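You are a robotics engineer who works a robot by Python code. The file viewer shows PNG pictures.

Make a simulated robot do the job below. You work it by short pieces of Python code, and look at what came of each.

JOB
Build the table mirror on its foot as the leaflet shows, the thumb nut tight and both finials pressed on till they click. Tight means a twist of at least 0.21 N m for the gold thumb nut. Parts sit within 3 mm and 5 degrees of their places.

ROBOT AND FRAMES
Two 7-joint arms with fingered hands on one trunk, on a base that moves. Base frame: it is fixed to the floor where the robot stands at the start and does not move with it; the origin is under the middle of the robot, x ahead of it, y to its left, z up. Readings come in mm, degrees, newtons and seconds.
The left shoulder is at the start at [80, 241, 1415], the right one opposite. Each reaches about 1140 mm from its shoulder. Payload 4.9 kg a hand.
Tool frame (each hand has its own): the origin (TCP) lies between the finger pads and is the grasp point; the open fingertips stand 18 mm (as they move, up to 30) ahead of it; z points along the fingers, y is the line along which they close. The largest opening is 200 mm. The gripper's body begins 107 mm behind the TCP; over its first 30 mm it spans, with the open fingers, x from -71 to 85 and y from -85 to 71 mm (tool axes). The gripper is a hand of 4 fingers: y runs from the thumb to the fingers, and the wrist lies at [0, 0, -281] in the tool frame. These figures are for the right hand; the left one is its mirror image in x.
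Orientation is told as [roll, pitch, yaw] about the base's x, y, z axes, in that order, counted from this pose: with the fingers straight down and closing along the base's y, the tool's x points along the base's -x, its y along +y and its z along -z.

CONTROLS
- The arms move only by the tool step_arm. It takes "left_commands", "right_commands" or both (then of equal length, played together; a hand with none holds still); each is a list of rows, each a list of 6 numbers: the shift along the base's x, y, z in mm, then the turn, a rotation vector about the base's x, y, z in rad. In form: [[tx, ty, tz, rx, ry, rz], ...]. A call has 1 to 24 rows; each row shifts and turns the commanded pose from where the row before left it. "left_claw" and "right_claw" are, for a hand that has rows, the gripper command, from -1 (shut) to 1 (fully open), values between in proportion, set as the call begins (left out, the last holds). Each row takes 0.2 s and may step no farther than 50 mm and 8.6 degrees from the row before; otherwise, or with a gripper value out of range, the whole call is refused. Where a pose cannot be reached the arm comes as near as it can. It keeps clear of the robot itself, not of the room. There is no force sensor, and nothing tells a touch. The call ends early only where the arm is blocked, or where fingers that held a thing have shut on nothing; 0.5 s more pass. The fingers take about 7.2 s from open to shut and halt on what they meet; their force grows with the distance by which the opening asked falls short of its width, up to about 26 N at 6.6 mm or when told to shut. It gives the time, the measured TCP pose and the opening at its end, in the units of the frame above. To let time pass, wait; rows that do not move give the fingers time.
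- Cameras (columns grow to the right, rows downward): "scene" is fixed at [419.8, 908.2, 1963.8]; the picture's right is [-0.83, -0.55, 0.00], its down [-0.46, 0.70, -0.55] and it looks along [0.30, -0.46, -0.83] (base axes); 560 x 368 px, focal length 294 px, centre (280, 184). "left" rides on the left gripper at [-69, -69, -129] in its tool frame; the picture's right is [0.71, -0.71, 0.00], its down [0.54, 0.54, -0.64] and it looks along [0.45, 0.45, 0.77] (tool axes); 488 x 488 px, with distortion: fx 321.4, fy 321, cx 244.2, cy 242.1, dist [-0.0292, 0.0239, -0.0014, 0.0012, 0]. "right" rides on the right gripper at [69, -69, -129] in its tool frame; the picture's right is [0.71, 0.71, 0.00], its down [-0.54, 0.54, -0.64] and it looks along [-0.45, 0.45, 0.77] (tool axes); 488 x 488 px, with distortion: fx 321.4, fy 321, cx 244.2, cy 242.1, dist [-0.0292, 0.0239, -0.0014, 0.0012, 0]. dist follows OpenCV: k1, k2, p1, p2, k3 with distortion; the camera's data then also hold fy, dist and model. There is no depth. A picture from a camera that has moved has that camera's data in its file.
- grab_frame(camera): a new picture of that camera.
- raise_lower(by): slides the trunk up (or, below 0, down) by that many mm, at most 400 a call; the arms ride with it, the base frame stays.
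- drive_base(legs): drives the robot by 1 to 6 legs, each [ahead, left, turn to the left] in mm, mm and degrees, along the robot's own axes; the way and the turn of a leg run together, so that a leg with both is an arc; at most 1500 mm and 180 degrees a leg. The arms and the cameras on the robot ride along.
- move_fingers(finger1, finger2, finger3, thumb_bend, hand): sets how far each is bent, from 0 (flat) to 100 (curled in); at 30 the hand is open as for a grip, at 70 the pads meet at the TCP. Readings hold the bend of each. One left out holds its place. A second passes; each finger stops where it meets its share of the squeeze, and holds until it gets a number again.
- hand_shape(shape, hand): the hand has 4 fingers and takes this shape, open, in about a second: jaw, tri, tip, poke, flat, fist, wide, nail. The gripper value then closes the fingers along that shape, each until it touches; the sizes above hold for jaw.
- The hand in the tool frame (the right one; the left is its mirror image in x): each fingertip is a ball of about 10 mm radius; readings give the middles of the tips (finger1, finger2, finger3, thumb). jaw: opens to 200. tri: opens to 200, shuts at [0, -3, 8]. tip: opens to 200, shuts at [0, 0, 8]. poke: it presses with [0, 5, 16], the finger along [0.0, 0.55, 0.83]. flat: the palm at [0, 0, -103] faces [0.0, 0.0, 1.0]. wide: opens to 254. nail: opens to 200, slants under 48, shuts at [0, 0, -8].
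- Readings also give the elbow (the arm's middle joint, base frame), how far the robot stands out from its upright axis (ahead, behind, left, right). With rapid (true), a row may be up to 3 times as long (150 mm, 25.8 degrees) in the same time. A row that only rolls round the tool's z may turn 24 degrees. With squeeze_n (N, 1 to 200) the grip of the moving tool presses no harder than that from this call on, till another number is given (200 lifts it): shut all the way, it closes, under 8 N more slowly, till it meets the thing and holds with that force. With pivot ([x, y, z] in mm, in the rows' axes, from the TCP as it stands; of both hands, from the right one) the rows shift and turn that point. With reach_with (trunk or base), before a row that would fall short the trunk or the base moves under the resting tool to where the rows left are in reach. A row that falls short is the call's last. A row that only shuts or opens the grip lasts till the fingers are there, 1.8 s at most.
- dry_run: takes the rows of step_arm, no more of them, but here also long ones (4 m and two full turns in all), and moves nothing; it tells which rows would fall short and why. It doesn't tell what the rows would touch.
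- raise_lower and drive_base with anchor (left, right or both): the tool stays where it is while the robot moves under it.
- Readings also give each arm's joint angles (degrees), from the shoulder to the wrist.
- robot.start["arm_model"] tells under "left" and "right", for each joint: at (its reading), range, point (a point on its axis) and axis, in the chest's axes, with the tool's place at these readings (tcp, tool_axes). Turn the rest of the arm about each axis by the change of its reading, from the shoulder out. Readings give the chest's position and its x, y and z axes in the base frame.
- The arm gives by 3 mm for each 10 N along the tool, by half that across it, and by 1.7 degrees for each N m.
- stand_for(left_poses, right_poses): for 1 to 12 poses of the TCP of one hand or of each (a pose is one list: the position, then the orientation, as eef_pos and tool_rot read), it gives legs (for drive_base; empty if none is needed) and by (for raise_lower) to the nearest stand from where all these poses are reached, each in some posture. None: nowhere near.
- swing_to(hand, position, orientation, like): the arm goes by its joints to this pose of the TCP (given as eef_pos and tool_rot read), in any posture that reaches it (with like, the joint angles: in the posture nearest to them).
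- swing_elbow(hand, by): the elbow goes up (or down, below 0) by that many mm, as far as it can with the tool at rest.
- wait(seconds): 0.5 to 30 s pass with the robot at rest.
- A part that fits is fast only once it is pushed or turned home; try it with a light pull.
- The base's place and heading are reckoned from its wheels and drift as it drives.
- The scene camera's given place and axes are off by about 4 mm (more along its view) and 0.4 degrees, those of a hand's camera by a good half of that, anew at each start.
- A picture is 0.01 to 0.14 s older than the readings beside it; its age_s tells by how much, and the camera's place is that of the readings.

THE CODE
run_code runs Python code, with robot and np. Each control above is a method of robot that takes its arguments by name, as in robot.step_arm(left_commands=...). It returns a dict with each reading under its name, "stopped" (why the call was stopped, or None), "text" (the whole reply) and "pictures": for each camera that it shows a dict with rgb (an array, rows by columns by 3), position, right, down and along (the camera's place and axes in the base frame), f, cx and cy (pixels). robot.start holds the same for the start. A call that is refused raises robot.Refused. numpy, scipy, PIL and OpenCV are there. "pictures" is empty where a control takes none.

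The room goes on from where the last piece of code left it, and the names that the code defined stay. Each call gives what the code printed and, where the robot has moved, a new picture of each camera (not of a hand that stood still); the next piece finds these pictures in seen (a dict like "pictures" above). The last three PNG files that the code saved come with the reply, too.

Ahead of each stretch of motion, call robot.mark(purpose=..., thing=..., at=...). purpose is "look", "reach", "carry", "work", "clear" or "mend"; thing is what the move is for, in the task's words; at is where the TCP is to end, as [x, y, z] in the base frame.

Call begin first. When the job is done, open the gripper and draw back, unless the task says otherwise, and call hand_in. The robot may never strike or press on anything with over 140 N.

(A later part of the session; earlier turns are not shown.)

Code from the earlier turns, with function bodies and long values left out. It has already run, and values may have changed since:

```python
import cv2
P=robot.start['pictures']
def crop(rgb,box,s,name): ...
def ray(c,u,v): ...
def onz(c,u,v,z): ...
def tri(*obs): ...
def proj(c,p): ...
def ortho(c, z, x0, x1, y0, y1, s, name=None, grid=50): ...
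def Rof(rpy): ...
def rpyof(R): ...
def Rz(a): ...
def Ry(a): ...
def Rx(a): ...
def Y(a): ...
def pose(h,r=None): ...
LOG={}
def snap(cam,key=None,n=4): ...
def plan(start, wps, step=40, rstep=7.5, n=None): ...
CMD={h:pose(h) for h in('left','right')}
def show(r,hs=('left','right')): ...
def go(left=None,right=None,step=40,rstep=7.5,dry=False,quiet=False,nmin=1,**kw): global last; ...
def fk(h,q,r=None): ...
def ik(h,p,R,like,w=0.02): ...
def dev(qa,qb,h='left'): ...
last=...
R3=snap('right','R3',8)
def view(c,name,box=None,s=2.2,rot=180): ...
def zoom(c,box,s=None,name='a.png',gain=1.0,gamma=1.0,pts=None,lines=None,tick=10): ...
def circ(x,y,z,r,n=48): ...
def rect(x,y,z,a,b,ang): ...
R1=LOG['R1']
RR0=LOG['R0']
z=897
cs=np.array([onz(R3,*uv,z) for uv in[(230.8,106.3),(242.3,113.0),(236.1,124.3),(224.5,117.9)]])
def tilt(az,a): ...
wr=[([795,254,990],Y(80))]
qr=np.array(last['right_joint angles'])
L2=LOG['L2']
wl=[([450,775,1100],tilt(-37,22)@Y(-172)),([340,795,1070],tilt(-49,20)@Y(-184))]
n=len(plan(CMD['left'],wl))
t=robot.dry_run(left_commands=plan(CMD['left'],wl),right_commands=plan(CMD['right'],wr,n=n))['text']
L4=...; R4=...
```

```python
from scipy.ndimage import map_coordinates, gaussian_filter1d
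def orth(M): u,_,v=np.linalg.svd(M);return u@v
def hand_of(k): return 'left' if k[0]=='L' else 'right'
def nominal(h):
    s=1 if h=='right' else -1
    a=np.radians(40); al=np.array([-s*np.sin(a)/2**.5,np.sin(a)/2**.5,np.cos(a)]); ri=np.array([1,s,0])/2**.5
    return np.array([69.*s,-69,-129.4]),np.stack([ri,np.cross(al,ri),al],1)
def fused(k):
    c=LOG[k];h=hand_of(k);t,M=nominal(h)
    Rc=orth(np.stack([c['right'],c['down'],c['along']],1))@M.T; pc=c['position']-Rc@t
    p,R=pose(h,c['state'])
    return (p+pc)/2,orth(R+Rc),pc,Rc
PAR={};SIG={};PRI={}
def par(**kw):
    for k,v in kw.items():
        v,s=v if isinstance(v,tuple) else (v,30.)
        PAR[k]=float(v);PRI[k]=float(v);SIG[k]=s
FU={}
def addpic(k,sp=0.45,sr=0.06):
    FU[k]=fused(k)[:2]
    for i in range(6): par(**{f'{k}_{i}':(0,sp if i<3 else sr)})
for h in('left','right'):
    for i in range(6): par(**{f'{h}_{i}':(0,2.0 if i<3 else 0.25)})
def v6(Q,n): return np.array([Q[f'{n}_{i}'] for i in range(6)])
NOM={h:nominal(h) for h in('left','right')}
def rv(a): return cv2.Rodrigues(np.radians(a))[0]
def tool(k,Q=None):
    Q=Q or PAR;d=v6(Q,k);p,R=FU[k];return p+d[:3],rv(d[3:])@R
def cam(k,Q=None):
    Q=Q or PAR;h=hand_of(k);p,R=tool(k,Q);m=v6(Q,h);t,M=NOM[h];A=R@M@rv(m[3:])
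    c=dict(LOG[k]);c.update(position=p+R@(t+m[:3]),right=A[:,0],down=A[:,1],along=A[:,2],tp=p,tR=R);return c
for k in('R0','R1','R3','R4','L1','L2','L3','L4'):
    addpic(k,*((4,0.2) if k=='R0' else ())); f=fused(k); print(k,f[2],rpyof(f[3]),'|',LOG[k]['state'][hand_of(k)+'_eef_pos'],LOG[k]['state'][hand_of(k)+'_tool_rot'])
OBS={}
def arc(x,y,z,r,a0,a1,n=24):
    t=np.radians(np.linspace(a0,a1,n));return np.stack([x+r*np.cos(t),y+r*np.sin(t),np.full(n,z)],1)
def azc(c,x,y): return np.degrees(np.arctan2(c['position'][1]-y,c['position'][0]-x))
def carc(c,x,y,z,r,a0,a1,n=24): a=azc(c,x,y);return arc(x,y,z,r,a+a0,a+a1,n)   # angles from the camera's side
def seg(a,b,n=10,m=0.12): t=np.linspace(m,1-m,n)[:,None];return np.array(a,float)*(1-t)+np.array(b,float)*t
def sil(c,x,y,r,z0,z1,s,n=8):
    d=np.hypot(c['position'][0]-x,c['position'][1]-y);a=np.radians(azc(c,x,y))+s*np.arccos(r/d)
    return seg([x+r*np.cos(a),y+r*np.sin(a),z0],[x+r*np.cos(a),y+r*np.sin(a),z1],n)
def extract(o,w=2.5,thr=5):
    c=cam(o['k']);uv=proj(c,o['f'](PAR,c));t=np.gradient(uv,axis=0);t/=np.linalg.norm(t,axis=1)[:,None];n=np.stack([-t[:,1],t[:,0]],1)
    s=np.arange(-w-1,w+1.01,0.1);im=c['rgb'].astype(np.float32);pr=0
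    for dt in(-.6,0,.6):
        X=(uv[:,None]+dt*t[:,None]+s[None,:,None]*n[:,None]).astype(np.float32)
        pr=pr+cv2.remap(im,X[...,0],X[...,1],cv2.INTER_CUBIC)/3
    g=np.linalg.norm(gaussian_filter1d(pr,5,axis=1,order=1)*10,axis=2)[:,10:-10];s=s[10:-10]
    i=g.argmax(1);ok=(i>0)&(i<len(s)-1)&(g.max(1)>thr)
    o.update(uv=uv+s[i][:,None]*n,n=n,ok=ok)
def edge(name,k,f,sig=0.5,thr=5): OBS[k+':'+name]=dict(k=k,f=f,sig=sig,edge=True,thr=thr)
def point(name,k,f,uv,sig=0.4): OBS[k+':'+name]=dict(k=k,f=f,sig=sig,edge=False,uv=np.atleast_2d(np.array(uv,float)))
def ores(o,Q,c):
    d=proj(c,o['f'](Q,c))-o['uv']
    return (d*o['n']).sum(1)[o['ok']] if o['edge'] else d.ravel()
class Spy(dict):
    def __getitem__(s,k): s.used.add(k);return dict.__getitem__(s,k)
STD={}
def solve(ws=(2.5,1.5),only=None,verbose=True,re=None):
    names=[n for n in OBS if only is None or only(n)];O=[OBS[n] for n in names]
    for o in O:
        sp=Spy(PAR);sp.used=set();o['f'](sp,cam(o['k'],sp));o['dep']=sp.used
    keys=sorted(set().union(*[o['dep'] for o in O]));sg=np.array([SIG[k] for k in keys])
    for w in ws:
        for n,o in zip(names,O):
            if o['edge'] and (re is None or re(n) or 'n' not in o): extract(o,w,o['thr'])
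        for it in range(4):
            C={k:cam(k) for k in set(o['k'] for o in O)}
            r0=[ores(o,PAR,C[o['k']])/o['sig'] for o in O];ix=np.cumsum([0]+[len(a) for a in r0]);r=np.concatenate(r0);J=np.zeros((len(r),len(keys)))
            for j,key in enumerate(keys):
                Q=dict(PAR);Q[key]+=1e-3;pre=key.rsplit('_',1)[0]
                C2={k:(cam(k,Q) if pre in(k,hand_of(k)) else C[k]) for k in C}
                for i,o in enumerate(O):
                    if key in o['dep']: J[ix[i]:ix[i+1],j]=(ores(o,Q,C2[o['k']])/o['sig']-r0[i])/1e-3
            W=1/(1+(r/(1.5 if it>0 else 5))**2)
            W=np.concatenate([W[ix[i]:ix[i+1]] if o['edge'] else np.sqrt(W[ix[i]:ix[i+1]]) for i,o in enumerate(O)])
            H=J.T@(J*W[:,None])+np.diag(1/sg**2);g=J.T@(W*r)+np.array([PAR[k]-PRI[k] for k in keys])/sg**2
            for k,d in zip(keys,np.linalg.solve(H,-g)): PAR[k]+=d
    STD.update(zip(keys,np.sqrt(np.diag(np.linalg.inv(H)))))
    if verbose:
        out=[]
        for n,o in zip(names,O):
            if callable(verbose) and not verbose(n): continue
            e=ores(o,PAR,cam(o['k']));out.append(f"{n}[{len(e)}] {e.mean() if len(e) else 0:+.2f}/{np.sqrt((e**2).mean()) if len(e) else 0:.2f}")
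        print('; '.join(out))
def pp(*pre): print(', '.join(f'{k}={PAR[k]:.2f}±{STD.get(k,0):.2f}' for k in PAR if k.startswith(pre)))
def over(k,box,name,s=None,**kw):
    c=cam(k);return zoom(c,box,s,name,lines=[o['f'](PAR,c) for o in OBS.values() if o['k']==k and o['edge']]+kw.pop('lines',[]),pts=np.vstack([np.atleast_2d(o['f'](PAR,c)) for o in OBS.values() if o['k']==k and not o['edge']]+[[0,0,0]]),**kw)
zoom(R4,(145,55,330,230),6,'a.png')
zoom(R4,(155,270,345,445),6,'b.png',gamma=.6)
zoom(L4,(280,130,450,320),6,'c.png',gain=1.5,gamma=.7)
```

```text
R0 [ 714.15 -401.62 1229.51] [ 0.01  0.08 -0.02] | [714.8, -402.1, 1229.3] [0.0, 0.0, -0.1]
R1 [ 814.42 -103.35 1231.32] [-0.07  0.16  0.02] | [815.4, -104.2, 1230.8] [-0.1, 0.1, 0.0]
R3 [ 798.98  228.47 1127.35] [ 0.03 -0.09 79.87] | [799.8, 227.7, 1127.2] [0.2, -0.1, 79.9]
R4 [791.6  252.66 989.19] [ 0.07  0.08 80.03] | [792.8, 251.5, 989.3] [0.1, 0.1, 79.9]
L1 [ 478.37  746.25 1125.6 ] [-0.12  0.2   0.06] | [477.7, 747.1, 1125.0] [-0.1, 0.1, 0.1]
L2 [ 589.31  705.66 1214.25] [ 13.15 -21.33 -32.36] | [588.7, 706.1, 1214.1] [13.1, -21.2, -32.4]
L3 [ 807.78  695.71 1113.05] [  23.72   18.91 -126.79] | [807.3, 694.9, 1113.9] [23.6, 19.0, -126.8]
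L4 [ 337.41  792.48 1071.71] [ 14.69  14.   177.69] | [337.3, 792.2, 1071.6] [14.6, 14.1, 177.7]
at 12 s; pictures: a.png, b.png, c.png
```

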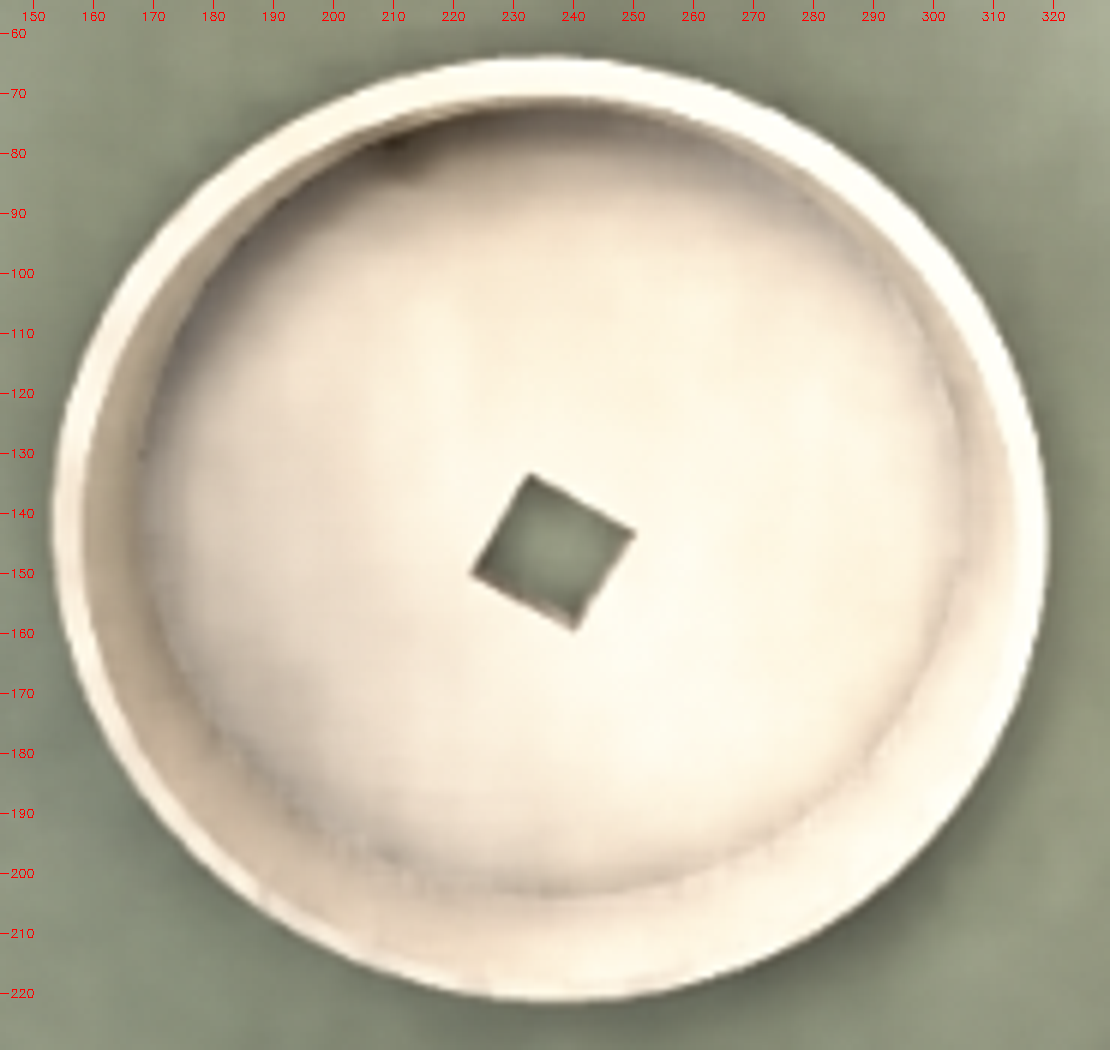

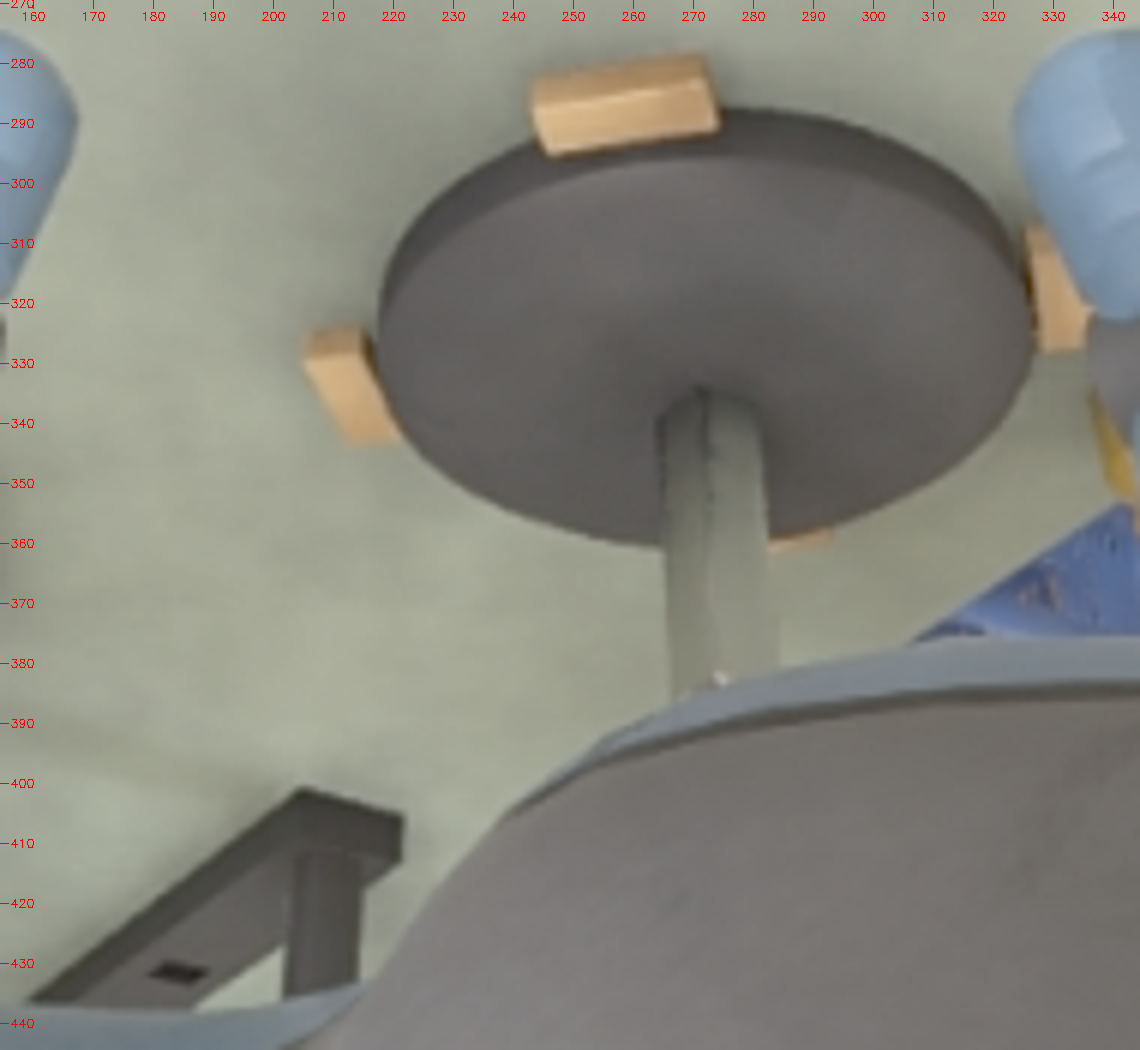

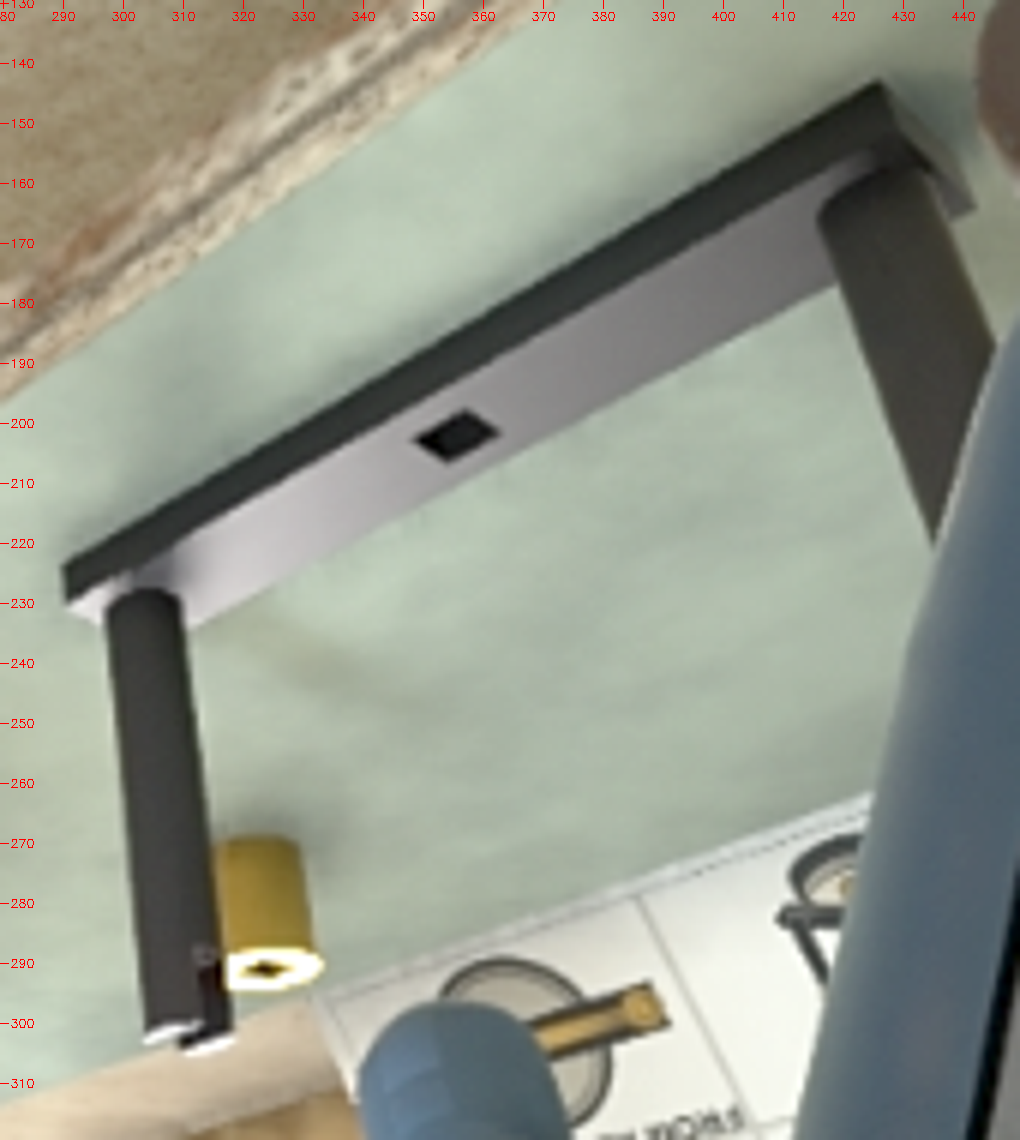

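```python
par(zt=893,d_x=794,d_y=254,d_h=20,d_r=54,d_ri=51,d_f=4,d_s=14.4,d_a=5,
    f_x=640,f_y=410,f_r=62,f_h=10,p_s=13,p_a=5,p_h=75,p_top=92,p_r=4,
    y_x=583,y_y=738,y_a=3,y_l=210,y_w=30,y_h=12,y_s=14.4,y_u=94,y_ur=9,y_top=124,
    s_x=748,s_y=555,s_r=17,s_h=44,s_s=14.4,s_a=45,
    c_a=50,c_r0=63,c_r1=75,c_w=28,c_h=7,m_x=880,m_a=4,
    g1_x=553,g1_y=377,g2_x=585,g2_y=188,g_h=42,n_x=875,n_y=80,n_h=16,n_r=14)
def loc(x,y,a,pts): return np.array([x,y,0])+np.atleast_2d(np.array(pts,float))@Rz(a).T
def dpt(*sg): return lambda Q,c: loc(Q['d_x'],Q['d_y'],Q['d_a'],[[a*Q['d_s']/2,b*Q['d_s']/2,Q['zt']+Q['d_f']] for a,b in sg])
sq=[(1,-1),(-1,-1),(-1,1),(1,1)]
point('dh','R3',dpt(*sq),[(230.8,106.3),(242.3,113.0),(236.1,124.5),(224.5,118.0)])
point('dh','R4',dpt(*sq),[(232.6,133.2),(250.7,143.3),(240.4,159.8),(222.8,150.2)])
point('dh','R1',dpt((0,0)),(397.3,220.6));point('dh','R0',dpt((0,0)),(421.3,317.9))
def ypt(*sg): return lambda Q,c: loc(Q['y_x'],Q['y_y'],Q['y_a'],[[a*Q['y_w']/2,b*Q['y_l']/2,Q['zt']+t*Q['y_h']] for a,b,t in sg])
def yh(*sg): return lambda Q,c: loc(Q['y_x'],Q['y_y'],Q['y_a'],[[a*Q['y_s']/2,b*Q['y_s']/2,Q['zt']+Q['y_h']] for a,b in sg])
point('y','R3',ypt((1,-1,0),(-1,-1,0),(-1,-1,1),(0,0,1),(1,1,0)),[(209.4,334.0),(223.0,339.2),(222.6,344.7),(191.8,364.6),(166.4,376.6)])
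point('y','R4',ypt((1,-1,0),(-1,-1,0),(-1,-1,1),(0,0,1)),[(204.7,400.3),(221.9,405.0),(221.4,412.8),(184.3,431.4)])
point('y','L2',ypt((1,-1,1),(-1,-1,1),(1,1,1),(-1,1,1)),[(361.3,44.2),(388.3,53.2),(299.8,199.3),(319.6,207.3)],0.6)
point('yh','L2',yh(*sq),[(333.8,130.2),(344.7,134.0),(340.6,145.0),(329.9,141.2)])
point('y','L4',ypt((-1,-1,0),(-1,-1,1),(-1,1,0),(1,1,1)),[(289.7,223.6),(290.4,230.3),(426.3,142.5),(442.0,164.0)])
point('yh','L4',yh(*sq),[(354.1,206.8),(348.0,202.6),(357.0,197.6),(363.0,201.8)])
def ck(i,*sg): return lambda Q,c: loc(Q['f_x'],Q['f_y'],Q['c_a']+90*i,[[Q['c_r1'] if a else Q['c_r0'],b*Q['c_w']/2,Q['zt']+t*Q['c_h']] for a,b,t in sg])
point('c3','R3',ck(3,(0,1,1),(0,-1,1),(1,1,1),(1,-1,1)),[(240.6,231.2),(261.7,226.7),(238.6,223.9),(259.9,219.4)])
point('c3','R4',ck(3,(0,1,1),(0,-1,1),(1,1,1),(1,-1,1)),[(245.9,295.6),(274.5,291.1),(243.2,287.5),(272.5,283.2)])
point('c2','R3',ck(2,(0,-1,1),(1,-1,1)),[(303.3,260.6),(310.9,259.3)])
point('c0','R4',ck(0,(1,1,1),(1,-1,1)),[(212.7,343.8),(204.9,329.0)])
point('c0','R3',ck(0,(1,1,1),(1,-1,1)),[(216.0,275.0),(210.2,261.5)])
ax=lambda key,pre='f':(lambda Q,c:[[Q[pre+'_x'],Q[pre+'_y'],Q['zt']+Q[key]]])
point('ptop','R3',ax('p_top'),(263,303.4),.7);point('ptop','L4',ax('p_top'),(233.9,323.0),.7)
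point('stop','R3',ax('s_h','s'),(151.5,300.2));point('stop','L4',ax('s_h','s'),(323.6,290.9))
point('g1','R3',ax('g_h','g1'),(322.3,285.3),.7);point('g1','L4',ax('g_h','g1'),(187.3,290.0),.7)
point('g2','R3',ax('g_h','g2'),(418.1,183.6),.5);point('g2','L4',ax('g_h','g2'),(156.4,314.8),.7)
solve(ws=(1,1));pp('zt','d_','f_','p_','y_','s_','c_','g','left','right','R0')
def C_(pre,zk,rk,a0,a1,n=16): return lambda Q,c: carc(c,Q[pre+'_x'],Q[pre+'_y'],Q['zt']+(Q[zk] if zk else 0),Q[rk],a0,a1,n)
for k in('R3','R4'):
    edge('drim',k,C_('d','d_h','d_r',60,300,24));edge('drin',k,C_('d','d_h','d_ri',-60,100));edge('dbot',k,C_('d',None,'d_r',-35,35,8))
    edge('fbot',k,C_('f',None,'f_r',-70,-15,8));edge('fbot2',k,C_('f',None,'f_r',30,70,8));edge('ftop',k,C_('f','f_h','f_r',110,165,8));edge('ftop2',k,C_('f','f_h','f_r',205,255,8));edge('ftop3',k,C_('f','f_h','f_r',-50,-10,8),thr=2)
edge('drim','R1',C_('d','d_h','d_r',85,275,20));edge('drim','L4',C_('d','d_h','d_r',100,165,8),1.)
edge('fbot','L4',C_('f',None,'f_r',-70,-30,6));edge('fbot2','L4',C_('f',None,'f_r',30,70,6));edge('ftop','L4',C_('f','f_h','f_r',115,165,8));edge('ftop2','L4',C_('f','f_h','f_r',195,250,8));edge('ftop3','L4',C_('f','f_h','f_r',-50,50,10),thr=2)
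over('R4',(145,55,345,445),'a.png',3);over('R3',(140,50,340,390),'b.png',3)
```

```text
R3:dh[8] -0.04/0.13; R4:dh[8] +0.04/0.10; R1:dh[2] -0.13/0.17; R0:dh[2] -0.02/0.03; R3:y[10] -0.02/0.13; R4:y[8] +0.03/0.13; L2:y[8] +0.01/0.21; L2:yh[8] -0.02/0.28; L4:y[8] +0.10/0.22; L4:yh[8] -0.06/0.24; R3:c3[8] +0.06/0.25; R4:c3[8] -0.06/0.16; R3:c2[4] -0.15/0.25; R4:c0[4] +0.09/0.29; R3:c0[4] +0.10/0.11; R3:ptop[2] -0.25/0.43; L4:ptop[2] -0.17/0.18; R3:stop[2] -0.01/0.03; L4:stop[2] -0.03/0.03; R3:g1[2] +0.11/0.14; L4:g1[2] +0.08/0.19; R3:g2[2] -0.01/0.02; L4:g2[2] +0.00/0.10
left_0=0.91±1.31, left_1=-1.52±1.16, left_2=-0.51±1.67, left_3=0.03±0.16, left_4=0.16±0.15, left_5=0.10±0.17, right_0=-2.43±1.29, right_1=2.85±1.15, right_2=0.50±1.68, right_3=-0.02±0.12, right_4=-0.26±0.13, right_5=-0.33±0.13, R0_0=1.85±2.43, R0_1=-0.83±3.60, R0_2=-0.72±2.99, R0_3=-0.03±0.17, R0_4=-0.02±0.19, R0_5=-0.06±0.18, zt=893.35±1.71, d_x=795.66±0.70, d_y=257.92±1.58, d_h=20.00±0.00, d_r=54.00±0.00, d_ri=51.00±0.00, d_f=3.11±3.10, d_s=14.68±0.26, d_a=4.96±0.69, f_x=643.13±1.03, f_y=412.09±1.22, f_r=62.00±0.00, f_h=10.00±0.00, p_s=13.00±0.00, p_a=5.00±0.00, p_h=75.00±0.00, p_top=91.30±1.15, p_r=4.00±0.00, y_x=580.98±0.75, y_y=737.55±0.48, y_a=2.26±0.20, y_l=205.96±0.78, y_w=31.25±0.44, y_h=12.56±0.38, y_s=14.34±0.29, y_u=94.00±0.00, y_ur=9.00±0.00, y_top=124.00±0.00, s_x=748.97±0.95, s_y=555.95±1.11, s_r=17.00±0.00, s_h=40.03±0.82, s_s=14.40±0.00, s_a=45.00±0.00, c_a=48.63±0.21, c_r0=62.32±0.43, c_r1=74.58±0.38, c_w=29.95±0.33, c_h=8.68±1.15, g1_x=552.54±1.59, g1_y=379.35±1.50, g2_x=584.05±1.59, g2_y=189.60±0.97, g_h=35.88±1.19
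at 12 s; pictures: a.png, b.png
```

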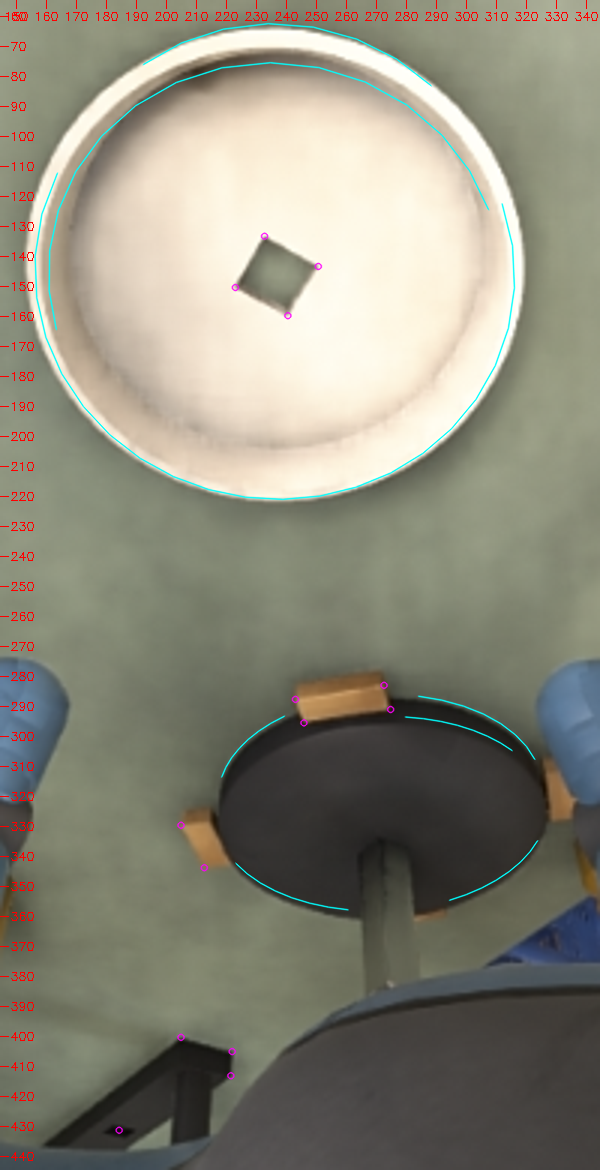

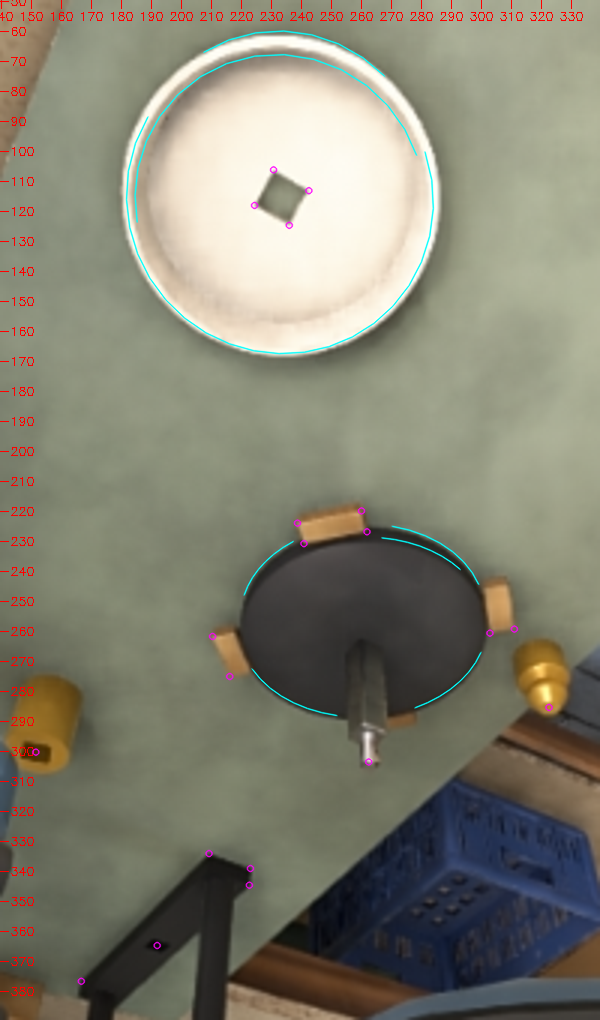

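```python
par(d_r=56,d_ri=53,d_h=19,d_rb=53.5,f_h=13,zt=894)
for k in('R3','R4'): edge('dbot',k,C_('d',None,'d_rb',-30,30,8))
edge('dbot','R1',C_('d',None,'d_rb',20,60,8),1)
def ppt(a,b,z): return lambda Q,c: loc(Q['f_x'],Q['f_y'],Q['p_a'],[[a*Q['p_s']/2,b*Q['p_s']/2,Q['zt']+Q[z]]])
def pedge(a,b,z0,z1,n=8): return lambda Q,c: seg(*loc(Q['f_x'],Q['f_y'],Q['p_a'],[[a*Q['p_s']/2,b*Q['p_s']/2,Q['zt']+z] for z in(z0,z1)]),n)
for k,z1 in(('R3',72),('R4',42),('L4',60)):
    edge('pl',k,pedge(1,1,14,z1),thr=2);edge('pr',k,pedge(-1,-1,14,z1),thr=2)
point('pb','R4',ppt(1,-1,'f_h'),(271.3,333.7));point('pt','R4',ppt(1,-1,'p_h'),(274.2,382.3),.6)
point('pb','R3',ppt(1,-1,'f_h'),(259.7,262.4));point('pt','R3',ppt(1,-1,'p_h'),(261.0,290.6),.6)
solve();pp('zt','d_','f_','p_','y_','s_','c_','g','left','right')
def ball(c,pt,r,a0=0,a1=360,n=36):
    C=c['tp']+c['tR']@np.array(pt);d=C-c['position'];D=np.linalg.norm(d);d/=D
    e1=c['right']-d*(d@c['right']);e1/=np.linalg.norm(e1);e2=np.cross(d,e1);t=np.radians(np.linspace(a0,a1,n))[:,None]
    return C-d*r*r/D+r*np.sqrt(1-(r/D)**2)*(e1*np.cos(t)+e2*np.sin(t))
c=cam('R4');zoom(c,(40,30,450,340),3,'a.png',tick=50,lines=[ball(c,t,10) for t in ([84.4,0,8],[0,84.4,8],[-84.4,0,8],[0,-84.4,8])])
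over('R4',(235,315,310,395),'b.png',12,gamma=.6);over('R3',(235,250,295,315),'c.png',14,gamma=.6)
```

```text
R3:dh[8] +0.05/0.13; R4:dh[8] -0.02/0.08; R1:dh[2] -0.00/0.09; R0:dh[2] -0.02/0.03; R3:y[10] -0.05/0.15; R4:y[8] +0.08/0.15; L2:y[8] +0.02/0.24; L2:yh[8] -0.03/0.29; L4:y[8] +0.10/0.23; L4:yh[8] -0.04/0.24; R3:c3[8] +0.14/0.27; R4:c3[8] -0.10/0.20; R3:c2[4] -0.10/0.23; R4:c0[4] +0.11/0.30; R3:c0[4] +0.20/0.21; R3:ptop[2] -0.13/0.34; L4:ptop[2] -0.28/0.29; R3:stop[2] +0.03/0.09; L4:stop[2] +0.11/0.11; R3:g1[2] +0.04/0.08; L4:g1[2] -0.00/0.15; R3:g2[2] -0.06/0.07; L4:g2[2] -0.01/0.39; R3:drim[24] +0.04/0.12; R3:drin[16] +0.07/0.15; R3:dbot[8] -0.01/0.36; R3:fbot[8] +0.04/0.12; R3:fbot2[8] -0.00/0.07; R3:ftop[8] +0.14/0.15; R3:ftop2[8] +0.07/0.09; R3:ftop3[8] -0.08/0.16; R4:drim[24] +0.00/0.10; R4:drin[16] -0.05/0.12; R4:dbot[8] -0.17/0.64; R4:fbot[8] +0.03/0.08; R4:fbot2[8] +0.01/0.05; R4:ftop[8] -0.07/0.32; R4:ftop2[8] +0.08/0.22; R4:ftop3[8] -0.08/0.15; R1:drim[20] -0.05/0.13; L4:drim[8] -0.11/0.43; L4:fbot[6] -0.06/0.11; L4:fbot2[6] -0.09/0.16; L4:ftop[8] -0.45/0.76; L4:ftop2[8] -0.51/0.72; L4:ftop3[10] -0.18/0.19; R1:dbot[8] +0.09/0.14; R3:pl[7] +0.21/0.60; R3:pr[8] +0.07/0.24; R4:pl[7] +0.21/0.69; R4:pr[8] +0.10/0.43; L4:pl[8] +0.04/0.09; L4:pr[8] -0.03/0.08; R4:pb[2] -3.66/4.77; R4:pt[2] +0.19/0.25; R3:pb[2] -2.06/2.99; R3:pt[2] +0.09/0.20
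left_0=2.25±1.14, left_1=-0.60±1.00, left_2=-1.03±1.62, left_3=0.27±0.13, left_4=0.13±0.13, left_5=0.04±0.14, right_0=-2.82±1.05, right_1=3.07±0.85, right_2=1.24±1.62, right_3=-0.02±0.09, right_4=-0.24±0.10, right_5=-0.29±0.09, zt=892.82±1.57, d_x=795.46±0.61, d_y=258.07±0.84, d_h=17.79±0.79, d_r=56.14±0.22, d_ri=52.85±0.21, d_f=3.48±0.88, d_s=14.63±0.18, d_a=4.92±0.68, f_x=642.16±0.63, f_y=413.22±0.64, f_r=61.65±0.16, f_h=12.14±0.27, p_s=13.02±0.16, p_a=-0.58±1.95, p_h=75.67±0.59, p_top=90.51±0.95, p_r=4.00±0.00, y_x=581.17±0.71, y_y=737.45±0.46, y_a=2.19±0.17, y_l=205.81±0.71, y_w=31.24±0.44, y_h=12.53±0.35, y_s=14.33±0.29, y_u=94.00±0.00, y_ur=9.00±0.00, y_top=124.00±0.00, s_x=748.65±0.89, s_y=556.58±0.99, s_r=17.00±0.00, s_h=39.43±0.69, s_s=14.40±0.00, s_a=45.00±0.00, c_a=48.66±0.16, c_r0=62.50±0.37, c_r1=74.87±0.25, c_w=30.03±0.31, c_h=7.59±0.34, g1_x=552.03±1.39, g1_y=380.08±1.40, g2_x=583.41±1.25, g2_y=189.98±0.85, g_h=35.35±0.94, d_rb=53.03±0.35
at 12 s; pictures: a.png, b.png, c.png
```

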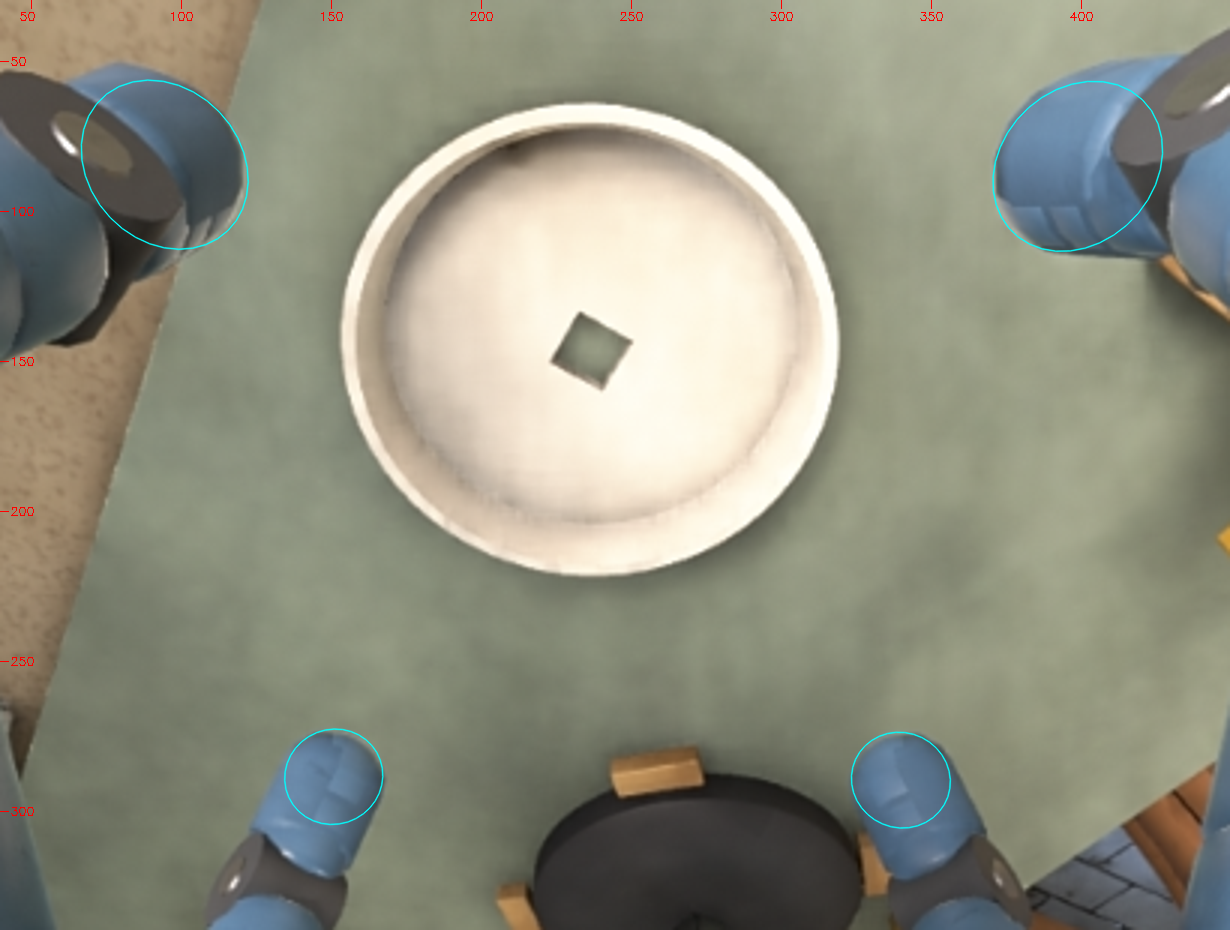

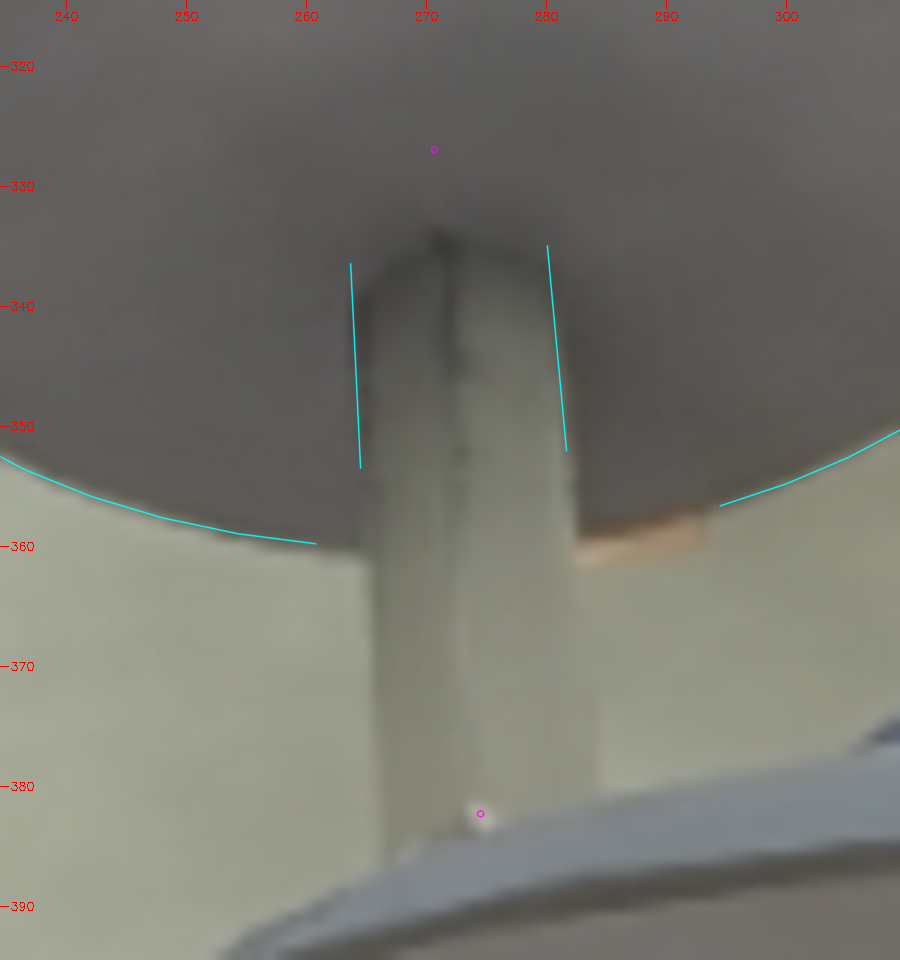

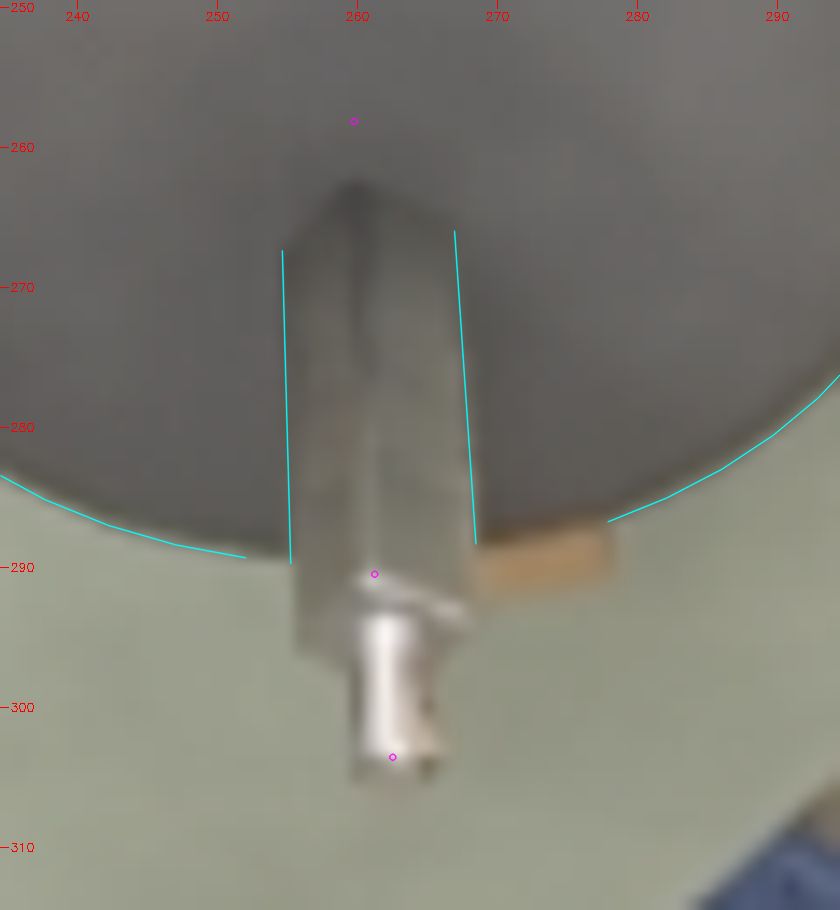

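```python
par(f_c=21.5,t_r=(10,0.5))
point('pb','R4',ppt(1,-1,'f_c'),(271.5,333.7));point('pb','R3',ppt(1,-1,'f_c'),(259.9,262.4))
for k,z0,z1 in(('R3',30,74),('R4',45,66),('L4',25,60)):
    edge('pl',k,pedge(1,1,z0,z1),thr=2);edge('pr',k,pedge(-1,-1,z0,z1),thr=2)
for i,(t,a0,a1) in enumerate([([84.3,0,8],120,220),([0,84.3,8],170,310),([-84.3,0,8],230,370),([0,-84.6,8],-40,60)]):
    edge(f'tip{i}','R4',(lambda Q,c,t=t,a0=a0,a1=a1: ball(c,t,Q['t_r'],a0,a1,8)),1.2,thr=3)
solve(verbose=lambda n:'tip' in n or ':p' in n);pp('zt','d_','f_','p_','t_','left','right')
for k in('R3','R4'): p,R=tool(k);print(k,p,rpyof(R))
```

```text
R3:ptop[2] -0.13/0.32; L4:ptop[2] -0.26/0.27; R3:pl[6] +0.44/0.73; R3:pr[8] +0.04/0.32; R4:pl[8] +0.01/0.11; R4:pr[8] -0.13/0.77; L4:pl[8] +0.12/0.14; L4:pr[8] -0.11/0.13; R4:pb[2] -0.14/0.27; R4:pt[2] +0.17/0.22; R3:pb[2] -0.02/0.10; R3:pt[2] +0.09/0.21; R4:tip0[8] +0.18/0.65; R4:tip1[8] -0.11/0.67; R4:tip2[8] -0.19/0.81; R4:tip3[8] +0.05/0.34
left_0=2.44±1.14, left_1=-0.59±0.97, left_2=0.11±1.47, left_3=0.32±0.12, left_4=0.14±0.13, left_5=0.05±0.13, right_0=-3.57±0.33, right_1=3.86±0.32, right_2=2.51±0.78, right_3=0.05±0.08, right_4=-0.23±0.06, right_5=-0.25±0.07, zt=891.46±0.90, d_x=795.13±0.35, d_y=258.56±0.46, d_h=17.87±0.75, d_r=56.11±0.21, d_ri=52.82±0.21, d_f=3.59±0.84, d_s=14.62±0.18, d_a=4.89±0.68, f_x=642.12±0.42, f_y=413.60±0.41, f_r=61.56±0.15, f_h=12.09±0.27, p_s=12.91±0.16, p_a=-0.54±1.87, p_h=75.64±0.59, p_top=90.52±0.94, p_r=4.00±0.00, d_rb=52.98±0.33, f_c=20.98±0.51, t_r=10.10±0.26
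R3 [ 799.76  228.02 1127.39] [ 0.09 -0.08 79.9 ]
R4 [791.87 252.14 989.24] [ 0.11  0.04 79.96]
at 12 s; pictures: none, as the robot has not moved
```

```python
def anchor(k,h='right'):
    p,R=tool(k);CMD[h]=(p,R)
def claw(w): return float(np.clip(w/100-1,-1,1))
def grip(w,h='right',n=1,quiet=False,**kw):
    global last
    r=robot.step_arm(**{h+'_commands':[[0.]*6]*n,h+'_claw':claw(w)},**kw);last=r
    if not quiet: show(r,[h])
    return r
def shot(k,n=4):
    snap(hand_of(k),k,n);addpic(k);p,R=FU[k];print(k,'fused',p,rpyof(R));return cam(k)
anchor('R4')
robot.mark(purpose='reach',thing='dish',at=[795,258.5,912])
go(right=[([795.1,258.5,935],Y(80)),([795.1,258.5,912],Y(80))],step=20,right_claw=claw(126))
shot('R5')
r=grip(0,squeeze_n=15);print(r['text'])
c=shot('R6');view(c,'a.png',rot=0)
```

```text
t 13.7 stopped None
right [796.0, 259.0, 913.2] [0.2, 0.1, 79.9] w 109.6 jaw [49.0, 50.0, 49.0, 47.0] 
   tips [[63.3, -1.3, 7.2], [0.7, 61.2, 7.8], [-63.0, -0.9, 6.9], [0.4, -65.1, 7.2]] 
   q [24.7, 76.4, -103.0, 86.7, 76.9, -76.6, -104.8] elbow [590.4, -87.8, 1301.9] cmd [795.1 258.5 912. ] [ 0.  0. 80.]
R5 fused [795.09 259.91 913.47] [ 0.16  0.05 79.98]
t 15.3 stopped None
right [796.4, 259.3, 913.6] [0.1, 0.1, 79.9] w 104.0 jaw [49.0, 49.0, 49.0, 49.0] 
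   tips [[62.0, -0.2, 8.0], [0.0, 62.4, 7.6], [-62.0, 0.2, 7.4], [-0.1, -61.2, 7.6]] 
   q [24.6, 76.5, -103.0, 86.7, 76.9, -76.6, -104.8] elbow [590.4, -87.8, 1301.9] cmd [795.1 258.5 912. ] [ 0.  0. 80.]
t: 15.3
left_eef_pos: [337.4, 792.2, 1071.6]
left_tool_rot: [14.6, 14.1, 177.7]
left_width: 199.8
left_shape: jaw
left_bend: [30.0, 30.0, 30.0, 30.0]
left_fingertips: [[-110.3, 0.5, 7.6], [-0.4, 110.1, 7.8], [110.8, 0.2, 8.9], [-0.3, -109.9, 8.2]]
left_joint angles: [-35.8, -58.7, 89.0, 143.7, 86.0, -101.4, -93.7]
left_elbow: [-107.7, 791.3, 1184.0]
right_eef_pos: [796.4, 259.3, 913.6]
right_tool_rot: [0.1, 0.1, 79.9]
right_width: 104.0
right_shape: jaw
right_bend: [49.0, 49.0, 49.0, 49.0]
right_fingertips: [[62.0, -0.2, 8.0], [0.0, 62.4, 7.6], [-62.0, 0.2, 7.4], [-0.1, -61.2, 7.6]]
right_joint angles: [24.6, 76.5, -103.0, 86.7, 76.9, -76.6, -104.8]
right_elbow: [590.4, -87.8, 1301.9]
right joints allow a turn about the tool's z of: [310.0, -60.0]
trunk travel left (down, up): [-433.0, 407.0]
robot x, y, heading: [100.2, 297.9, -0.0]
stands out: [802.0, 300.0, 629.0, 462.0]
chest position: [102.8, 298.8, 1413.5]
chest axes: [[1.0, 0.0005, -0.0026], [-0.0006, 1.0, -0.0014], [0.0026, 0.0014, 1.0]]
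R6 fused [795.5  260.26 913.77] [ 0.11  0.05 79.98]
at 15 s; pictures: scene, right, a.png
```

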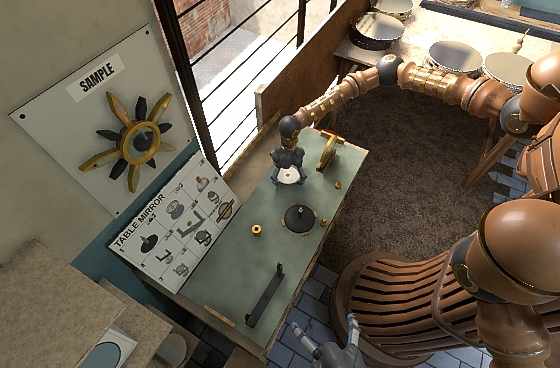

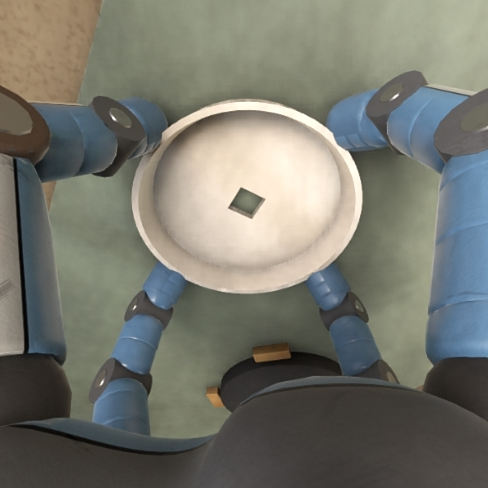

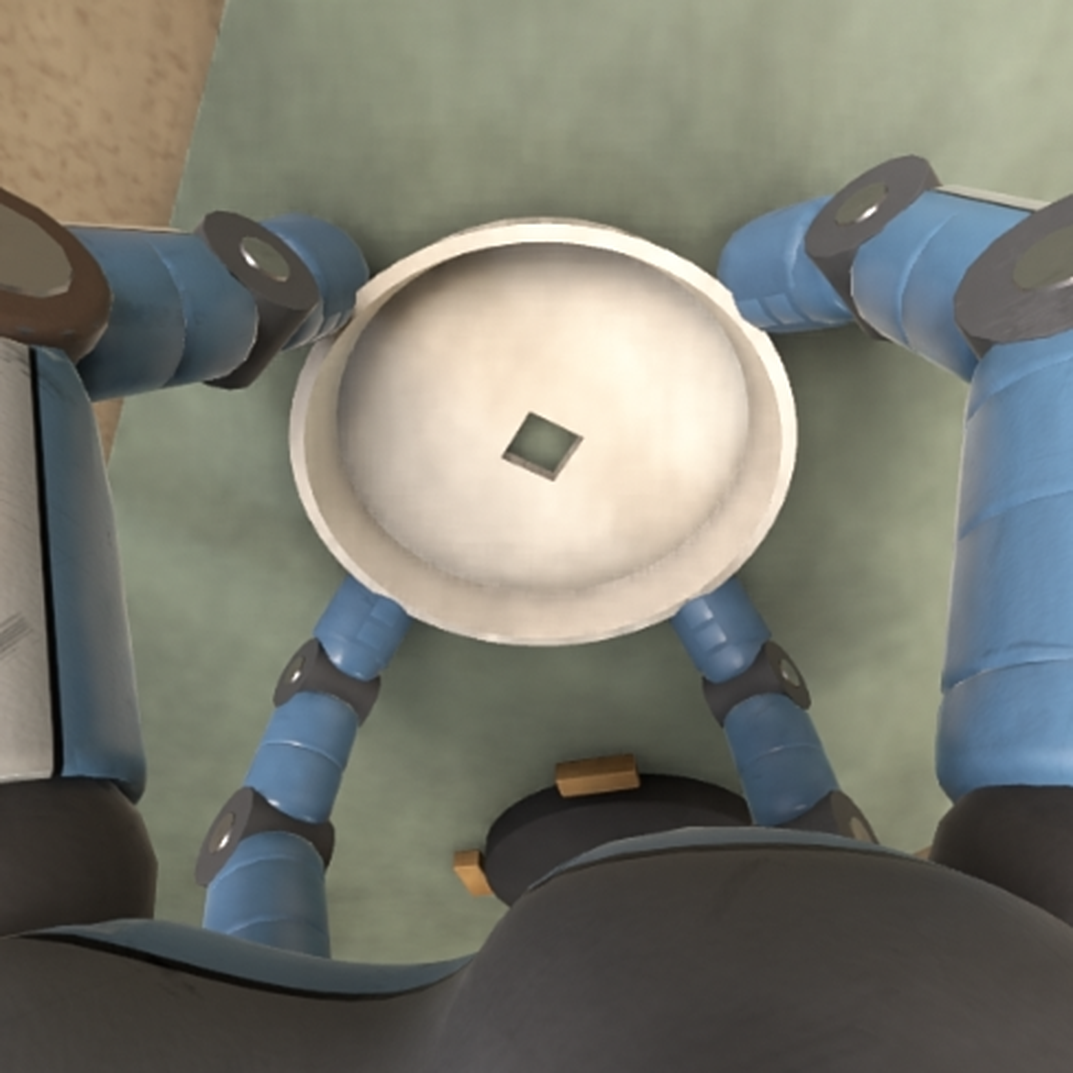

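```python
def held(pre,k,x,y,z,a):
    par(**{pre+'_x':x,pre+'_y':y,pre+'_z':z,pre+'_a':a,pre+'_rx':(0,3),pre+'_ry':(0,3)})
def TF(Q,pre,pts): return np.array([Q[pre+'_x'],Q[pre+'_y'],Q[pre+'_z']])+np.atleast_2d(np.array(pts,float))@(rv(np.array([Q[pre+'_rx'],Q[pre+'_ry'],0.]))@Rz(Q[pre+'_a'])).T
def harc(pre,z,r,a0,a1,n=12):
    def f(Q,c):
        a=azc(c,Q[pre+'_x'],Q[pre+'_y'])-Q[pre+'_a'];g=lambda v:(Q[v] if isinstance(v,str) else v)
        return TF(Q,pre,arc(0,0,g(z),g(r),a+a0,a+a1,n))
    return f
def hsq(pre,z,s,i,n=6):
    return lambda Q,c: TF(Q,pre,seg([Q[s]/2,-Q[s]/2,Q[z]],[Q[s]/2,Q[s]/2,Q[z]],n,.2)@Rz(90*i).T)
def dishobs(pre,k):
    for j,(a0,a1) in enumerate([(65,115),(155,205),(245,295)]): edge(f'{pre}rim{j}',k,harc(pre,'d_h','d_r',a0,a1))
    edge(pre+'rin',k,harc(pre,'d_h','d_ri',-30,30))
    for i in range(4): edge(f'{pre}h{i}',k,hsq(pre,'d_f','d_s',i))
for k,pre in(('R5','da'),('R6','db')):
    held(pre,k,795.2,259,891.5,4.9);dishobs(pre,k)
    edge('fbot',k,C_('f',None,'f_r',-45,-15,8));edge('fbot2',k,C_('f',None,'f_r',30,70,8))
solve(ws=(4,2.5,1.5),verbose=lambda n:n[:2] in('R5','R6'),re=lambda n:n[:2] in('R5','R6'));pp('zt','d_','da','db','f_','right')
for k in('R4','R5','R6'): p,R=tool(k);print(k,p,rpyof(R))
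over('R5',(90,70,410,340),'a.png',4);over('R6',(90,70,410,340),'b.png',4)
```

```text
R5:darim0[12] +0.03/0.10; R5:darim1[12] +0.02/0.08; R5:darim2[12] -0.02/0.09; R5:darin[11] -0.01/0.16; R5:dah0[6] -0.13/0.13; R5:dah1[6] -0.10/0.11; R5:dah2[6] -0.04/0.08; R5:dah3[6] -0.04/0.06; R5:fbot[8] +0.00/0.07; R5:fbot2[8] +0.05/0.08; R6:dbrim0[12] -0.13/0.29; R6:dbrim1[12] +0.02/0.32; R6:dbrim2[7] +0.75/1.08; R6:dbrin[8] -0.18/0.61; R6:dbh0[6] +0.19/0.23; R6:dbh1[4] +0.66/0.67; R6:dbh2[6] -0.39/0.41; R6:dbh3[0] +0.00/0.00; R6:fbot[8] +0.01/0.07; R6:fbot2[8] +0.04/0.08
right_0=-3.59±0.33, right_1=3.74±0.31, right_2=2.64±0.76, right_3=0.01±0.07, right_4=-0.21±0.06, right_5=-0.23±0.06, zt=892.15±0.79, d_x=794.92±0.32, d_y=258.56±0.43, d_h=17.75±0.73, d_r=56.03±0.20, d_ri=52.73±0.20, d_f=3.81±0.78, d_s=14.72±0.10, d_a=4.89±0.68, f_x=641.94±0.40, f_y=413.57±0.40, f_r=61.54±0.15, f_h=12.02±0.25, d_rb=52.89±0.33, f_c=20.88±0.50, da_x=795.94±0.42, da_y=260.34±0.52, da_z=891.66±0.93, da_a=5.66±1.13, da_rx=0.07±0.21, da_ry=-0.09±0.22, db_x=795.40±0.43, db_y=258.68±0.52, db_z=893.61±0.94, db_a=4.25±1.57, db_rx=2.69±0.24, db_ry=-1.01±0.31
R4 [791.64 252.24 989.55] [ 0.12  0.03 79.96]
R5 [795.29 259.87 913.23] [ 0.15  0.06 79.98]
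R6 [795.73 260.23 913.52] [ 0.09  0.06 79.97]
at 15 s; pictures: a.png, b.png
```

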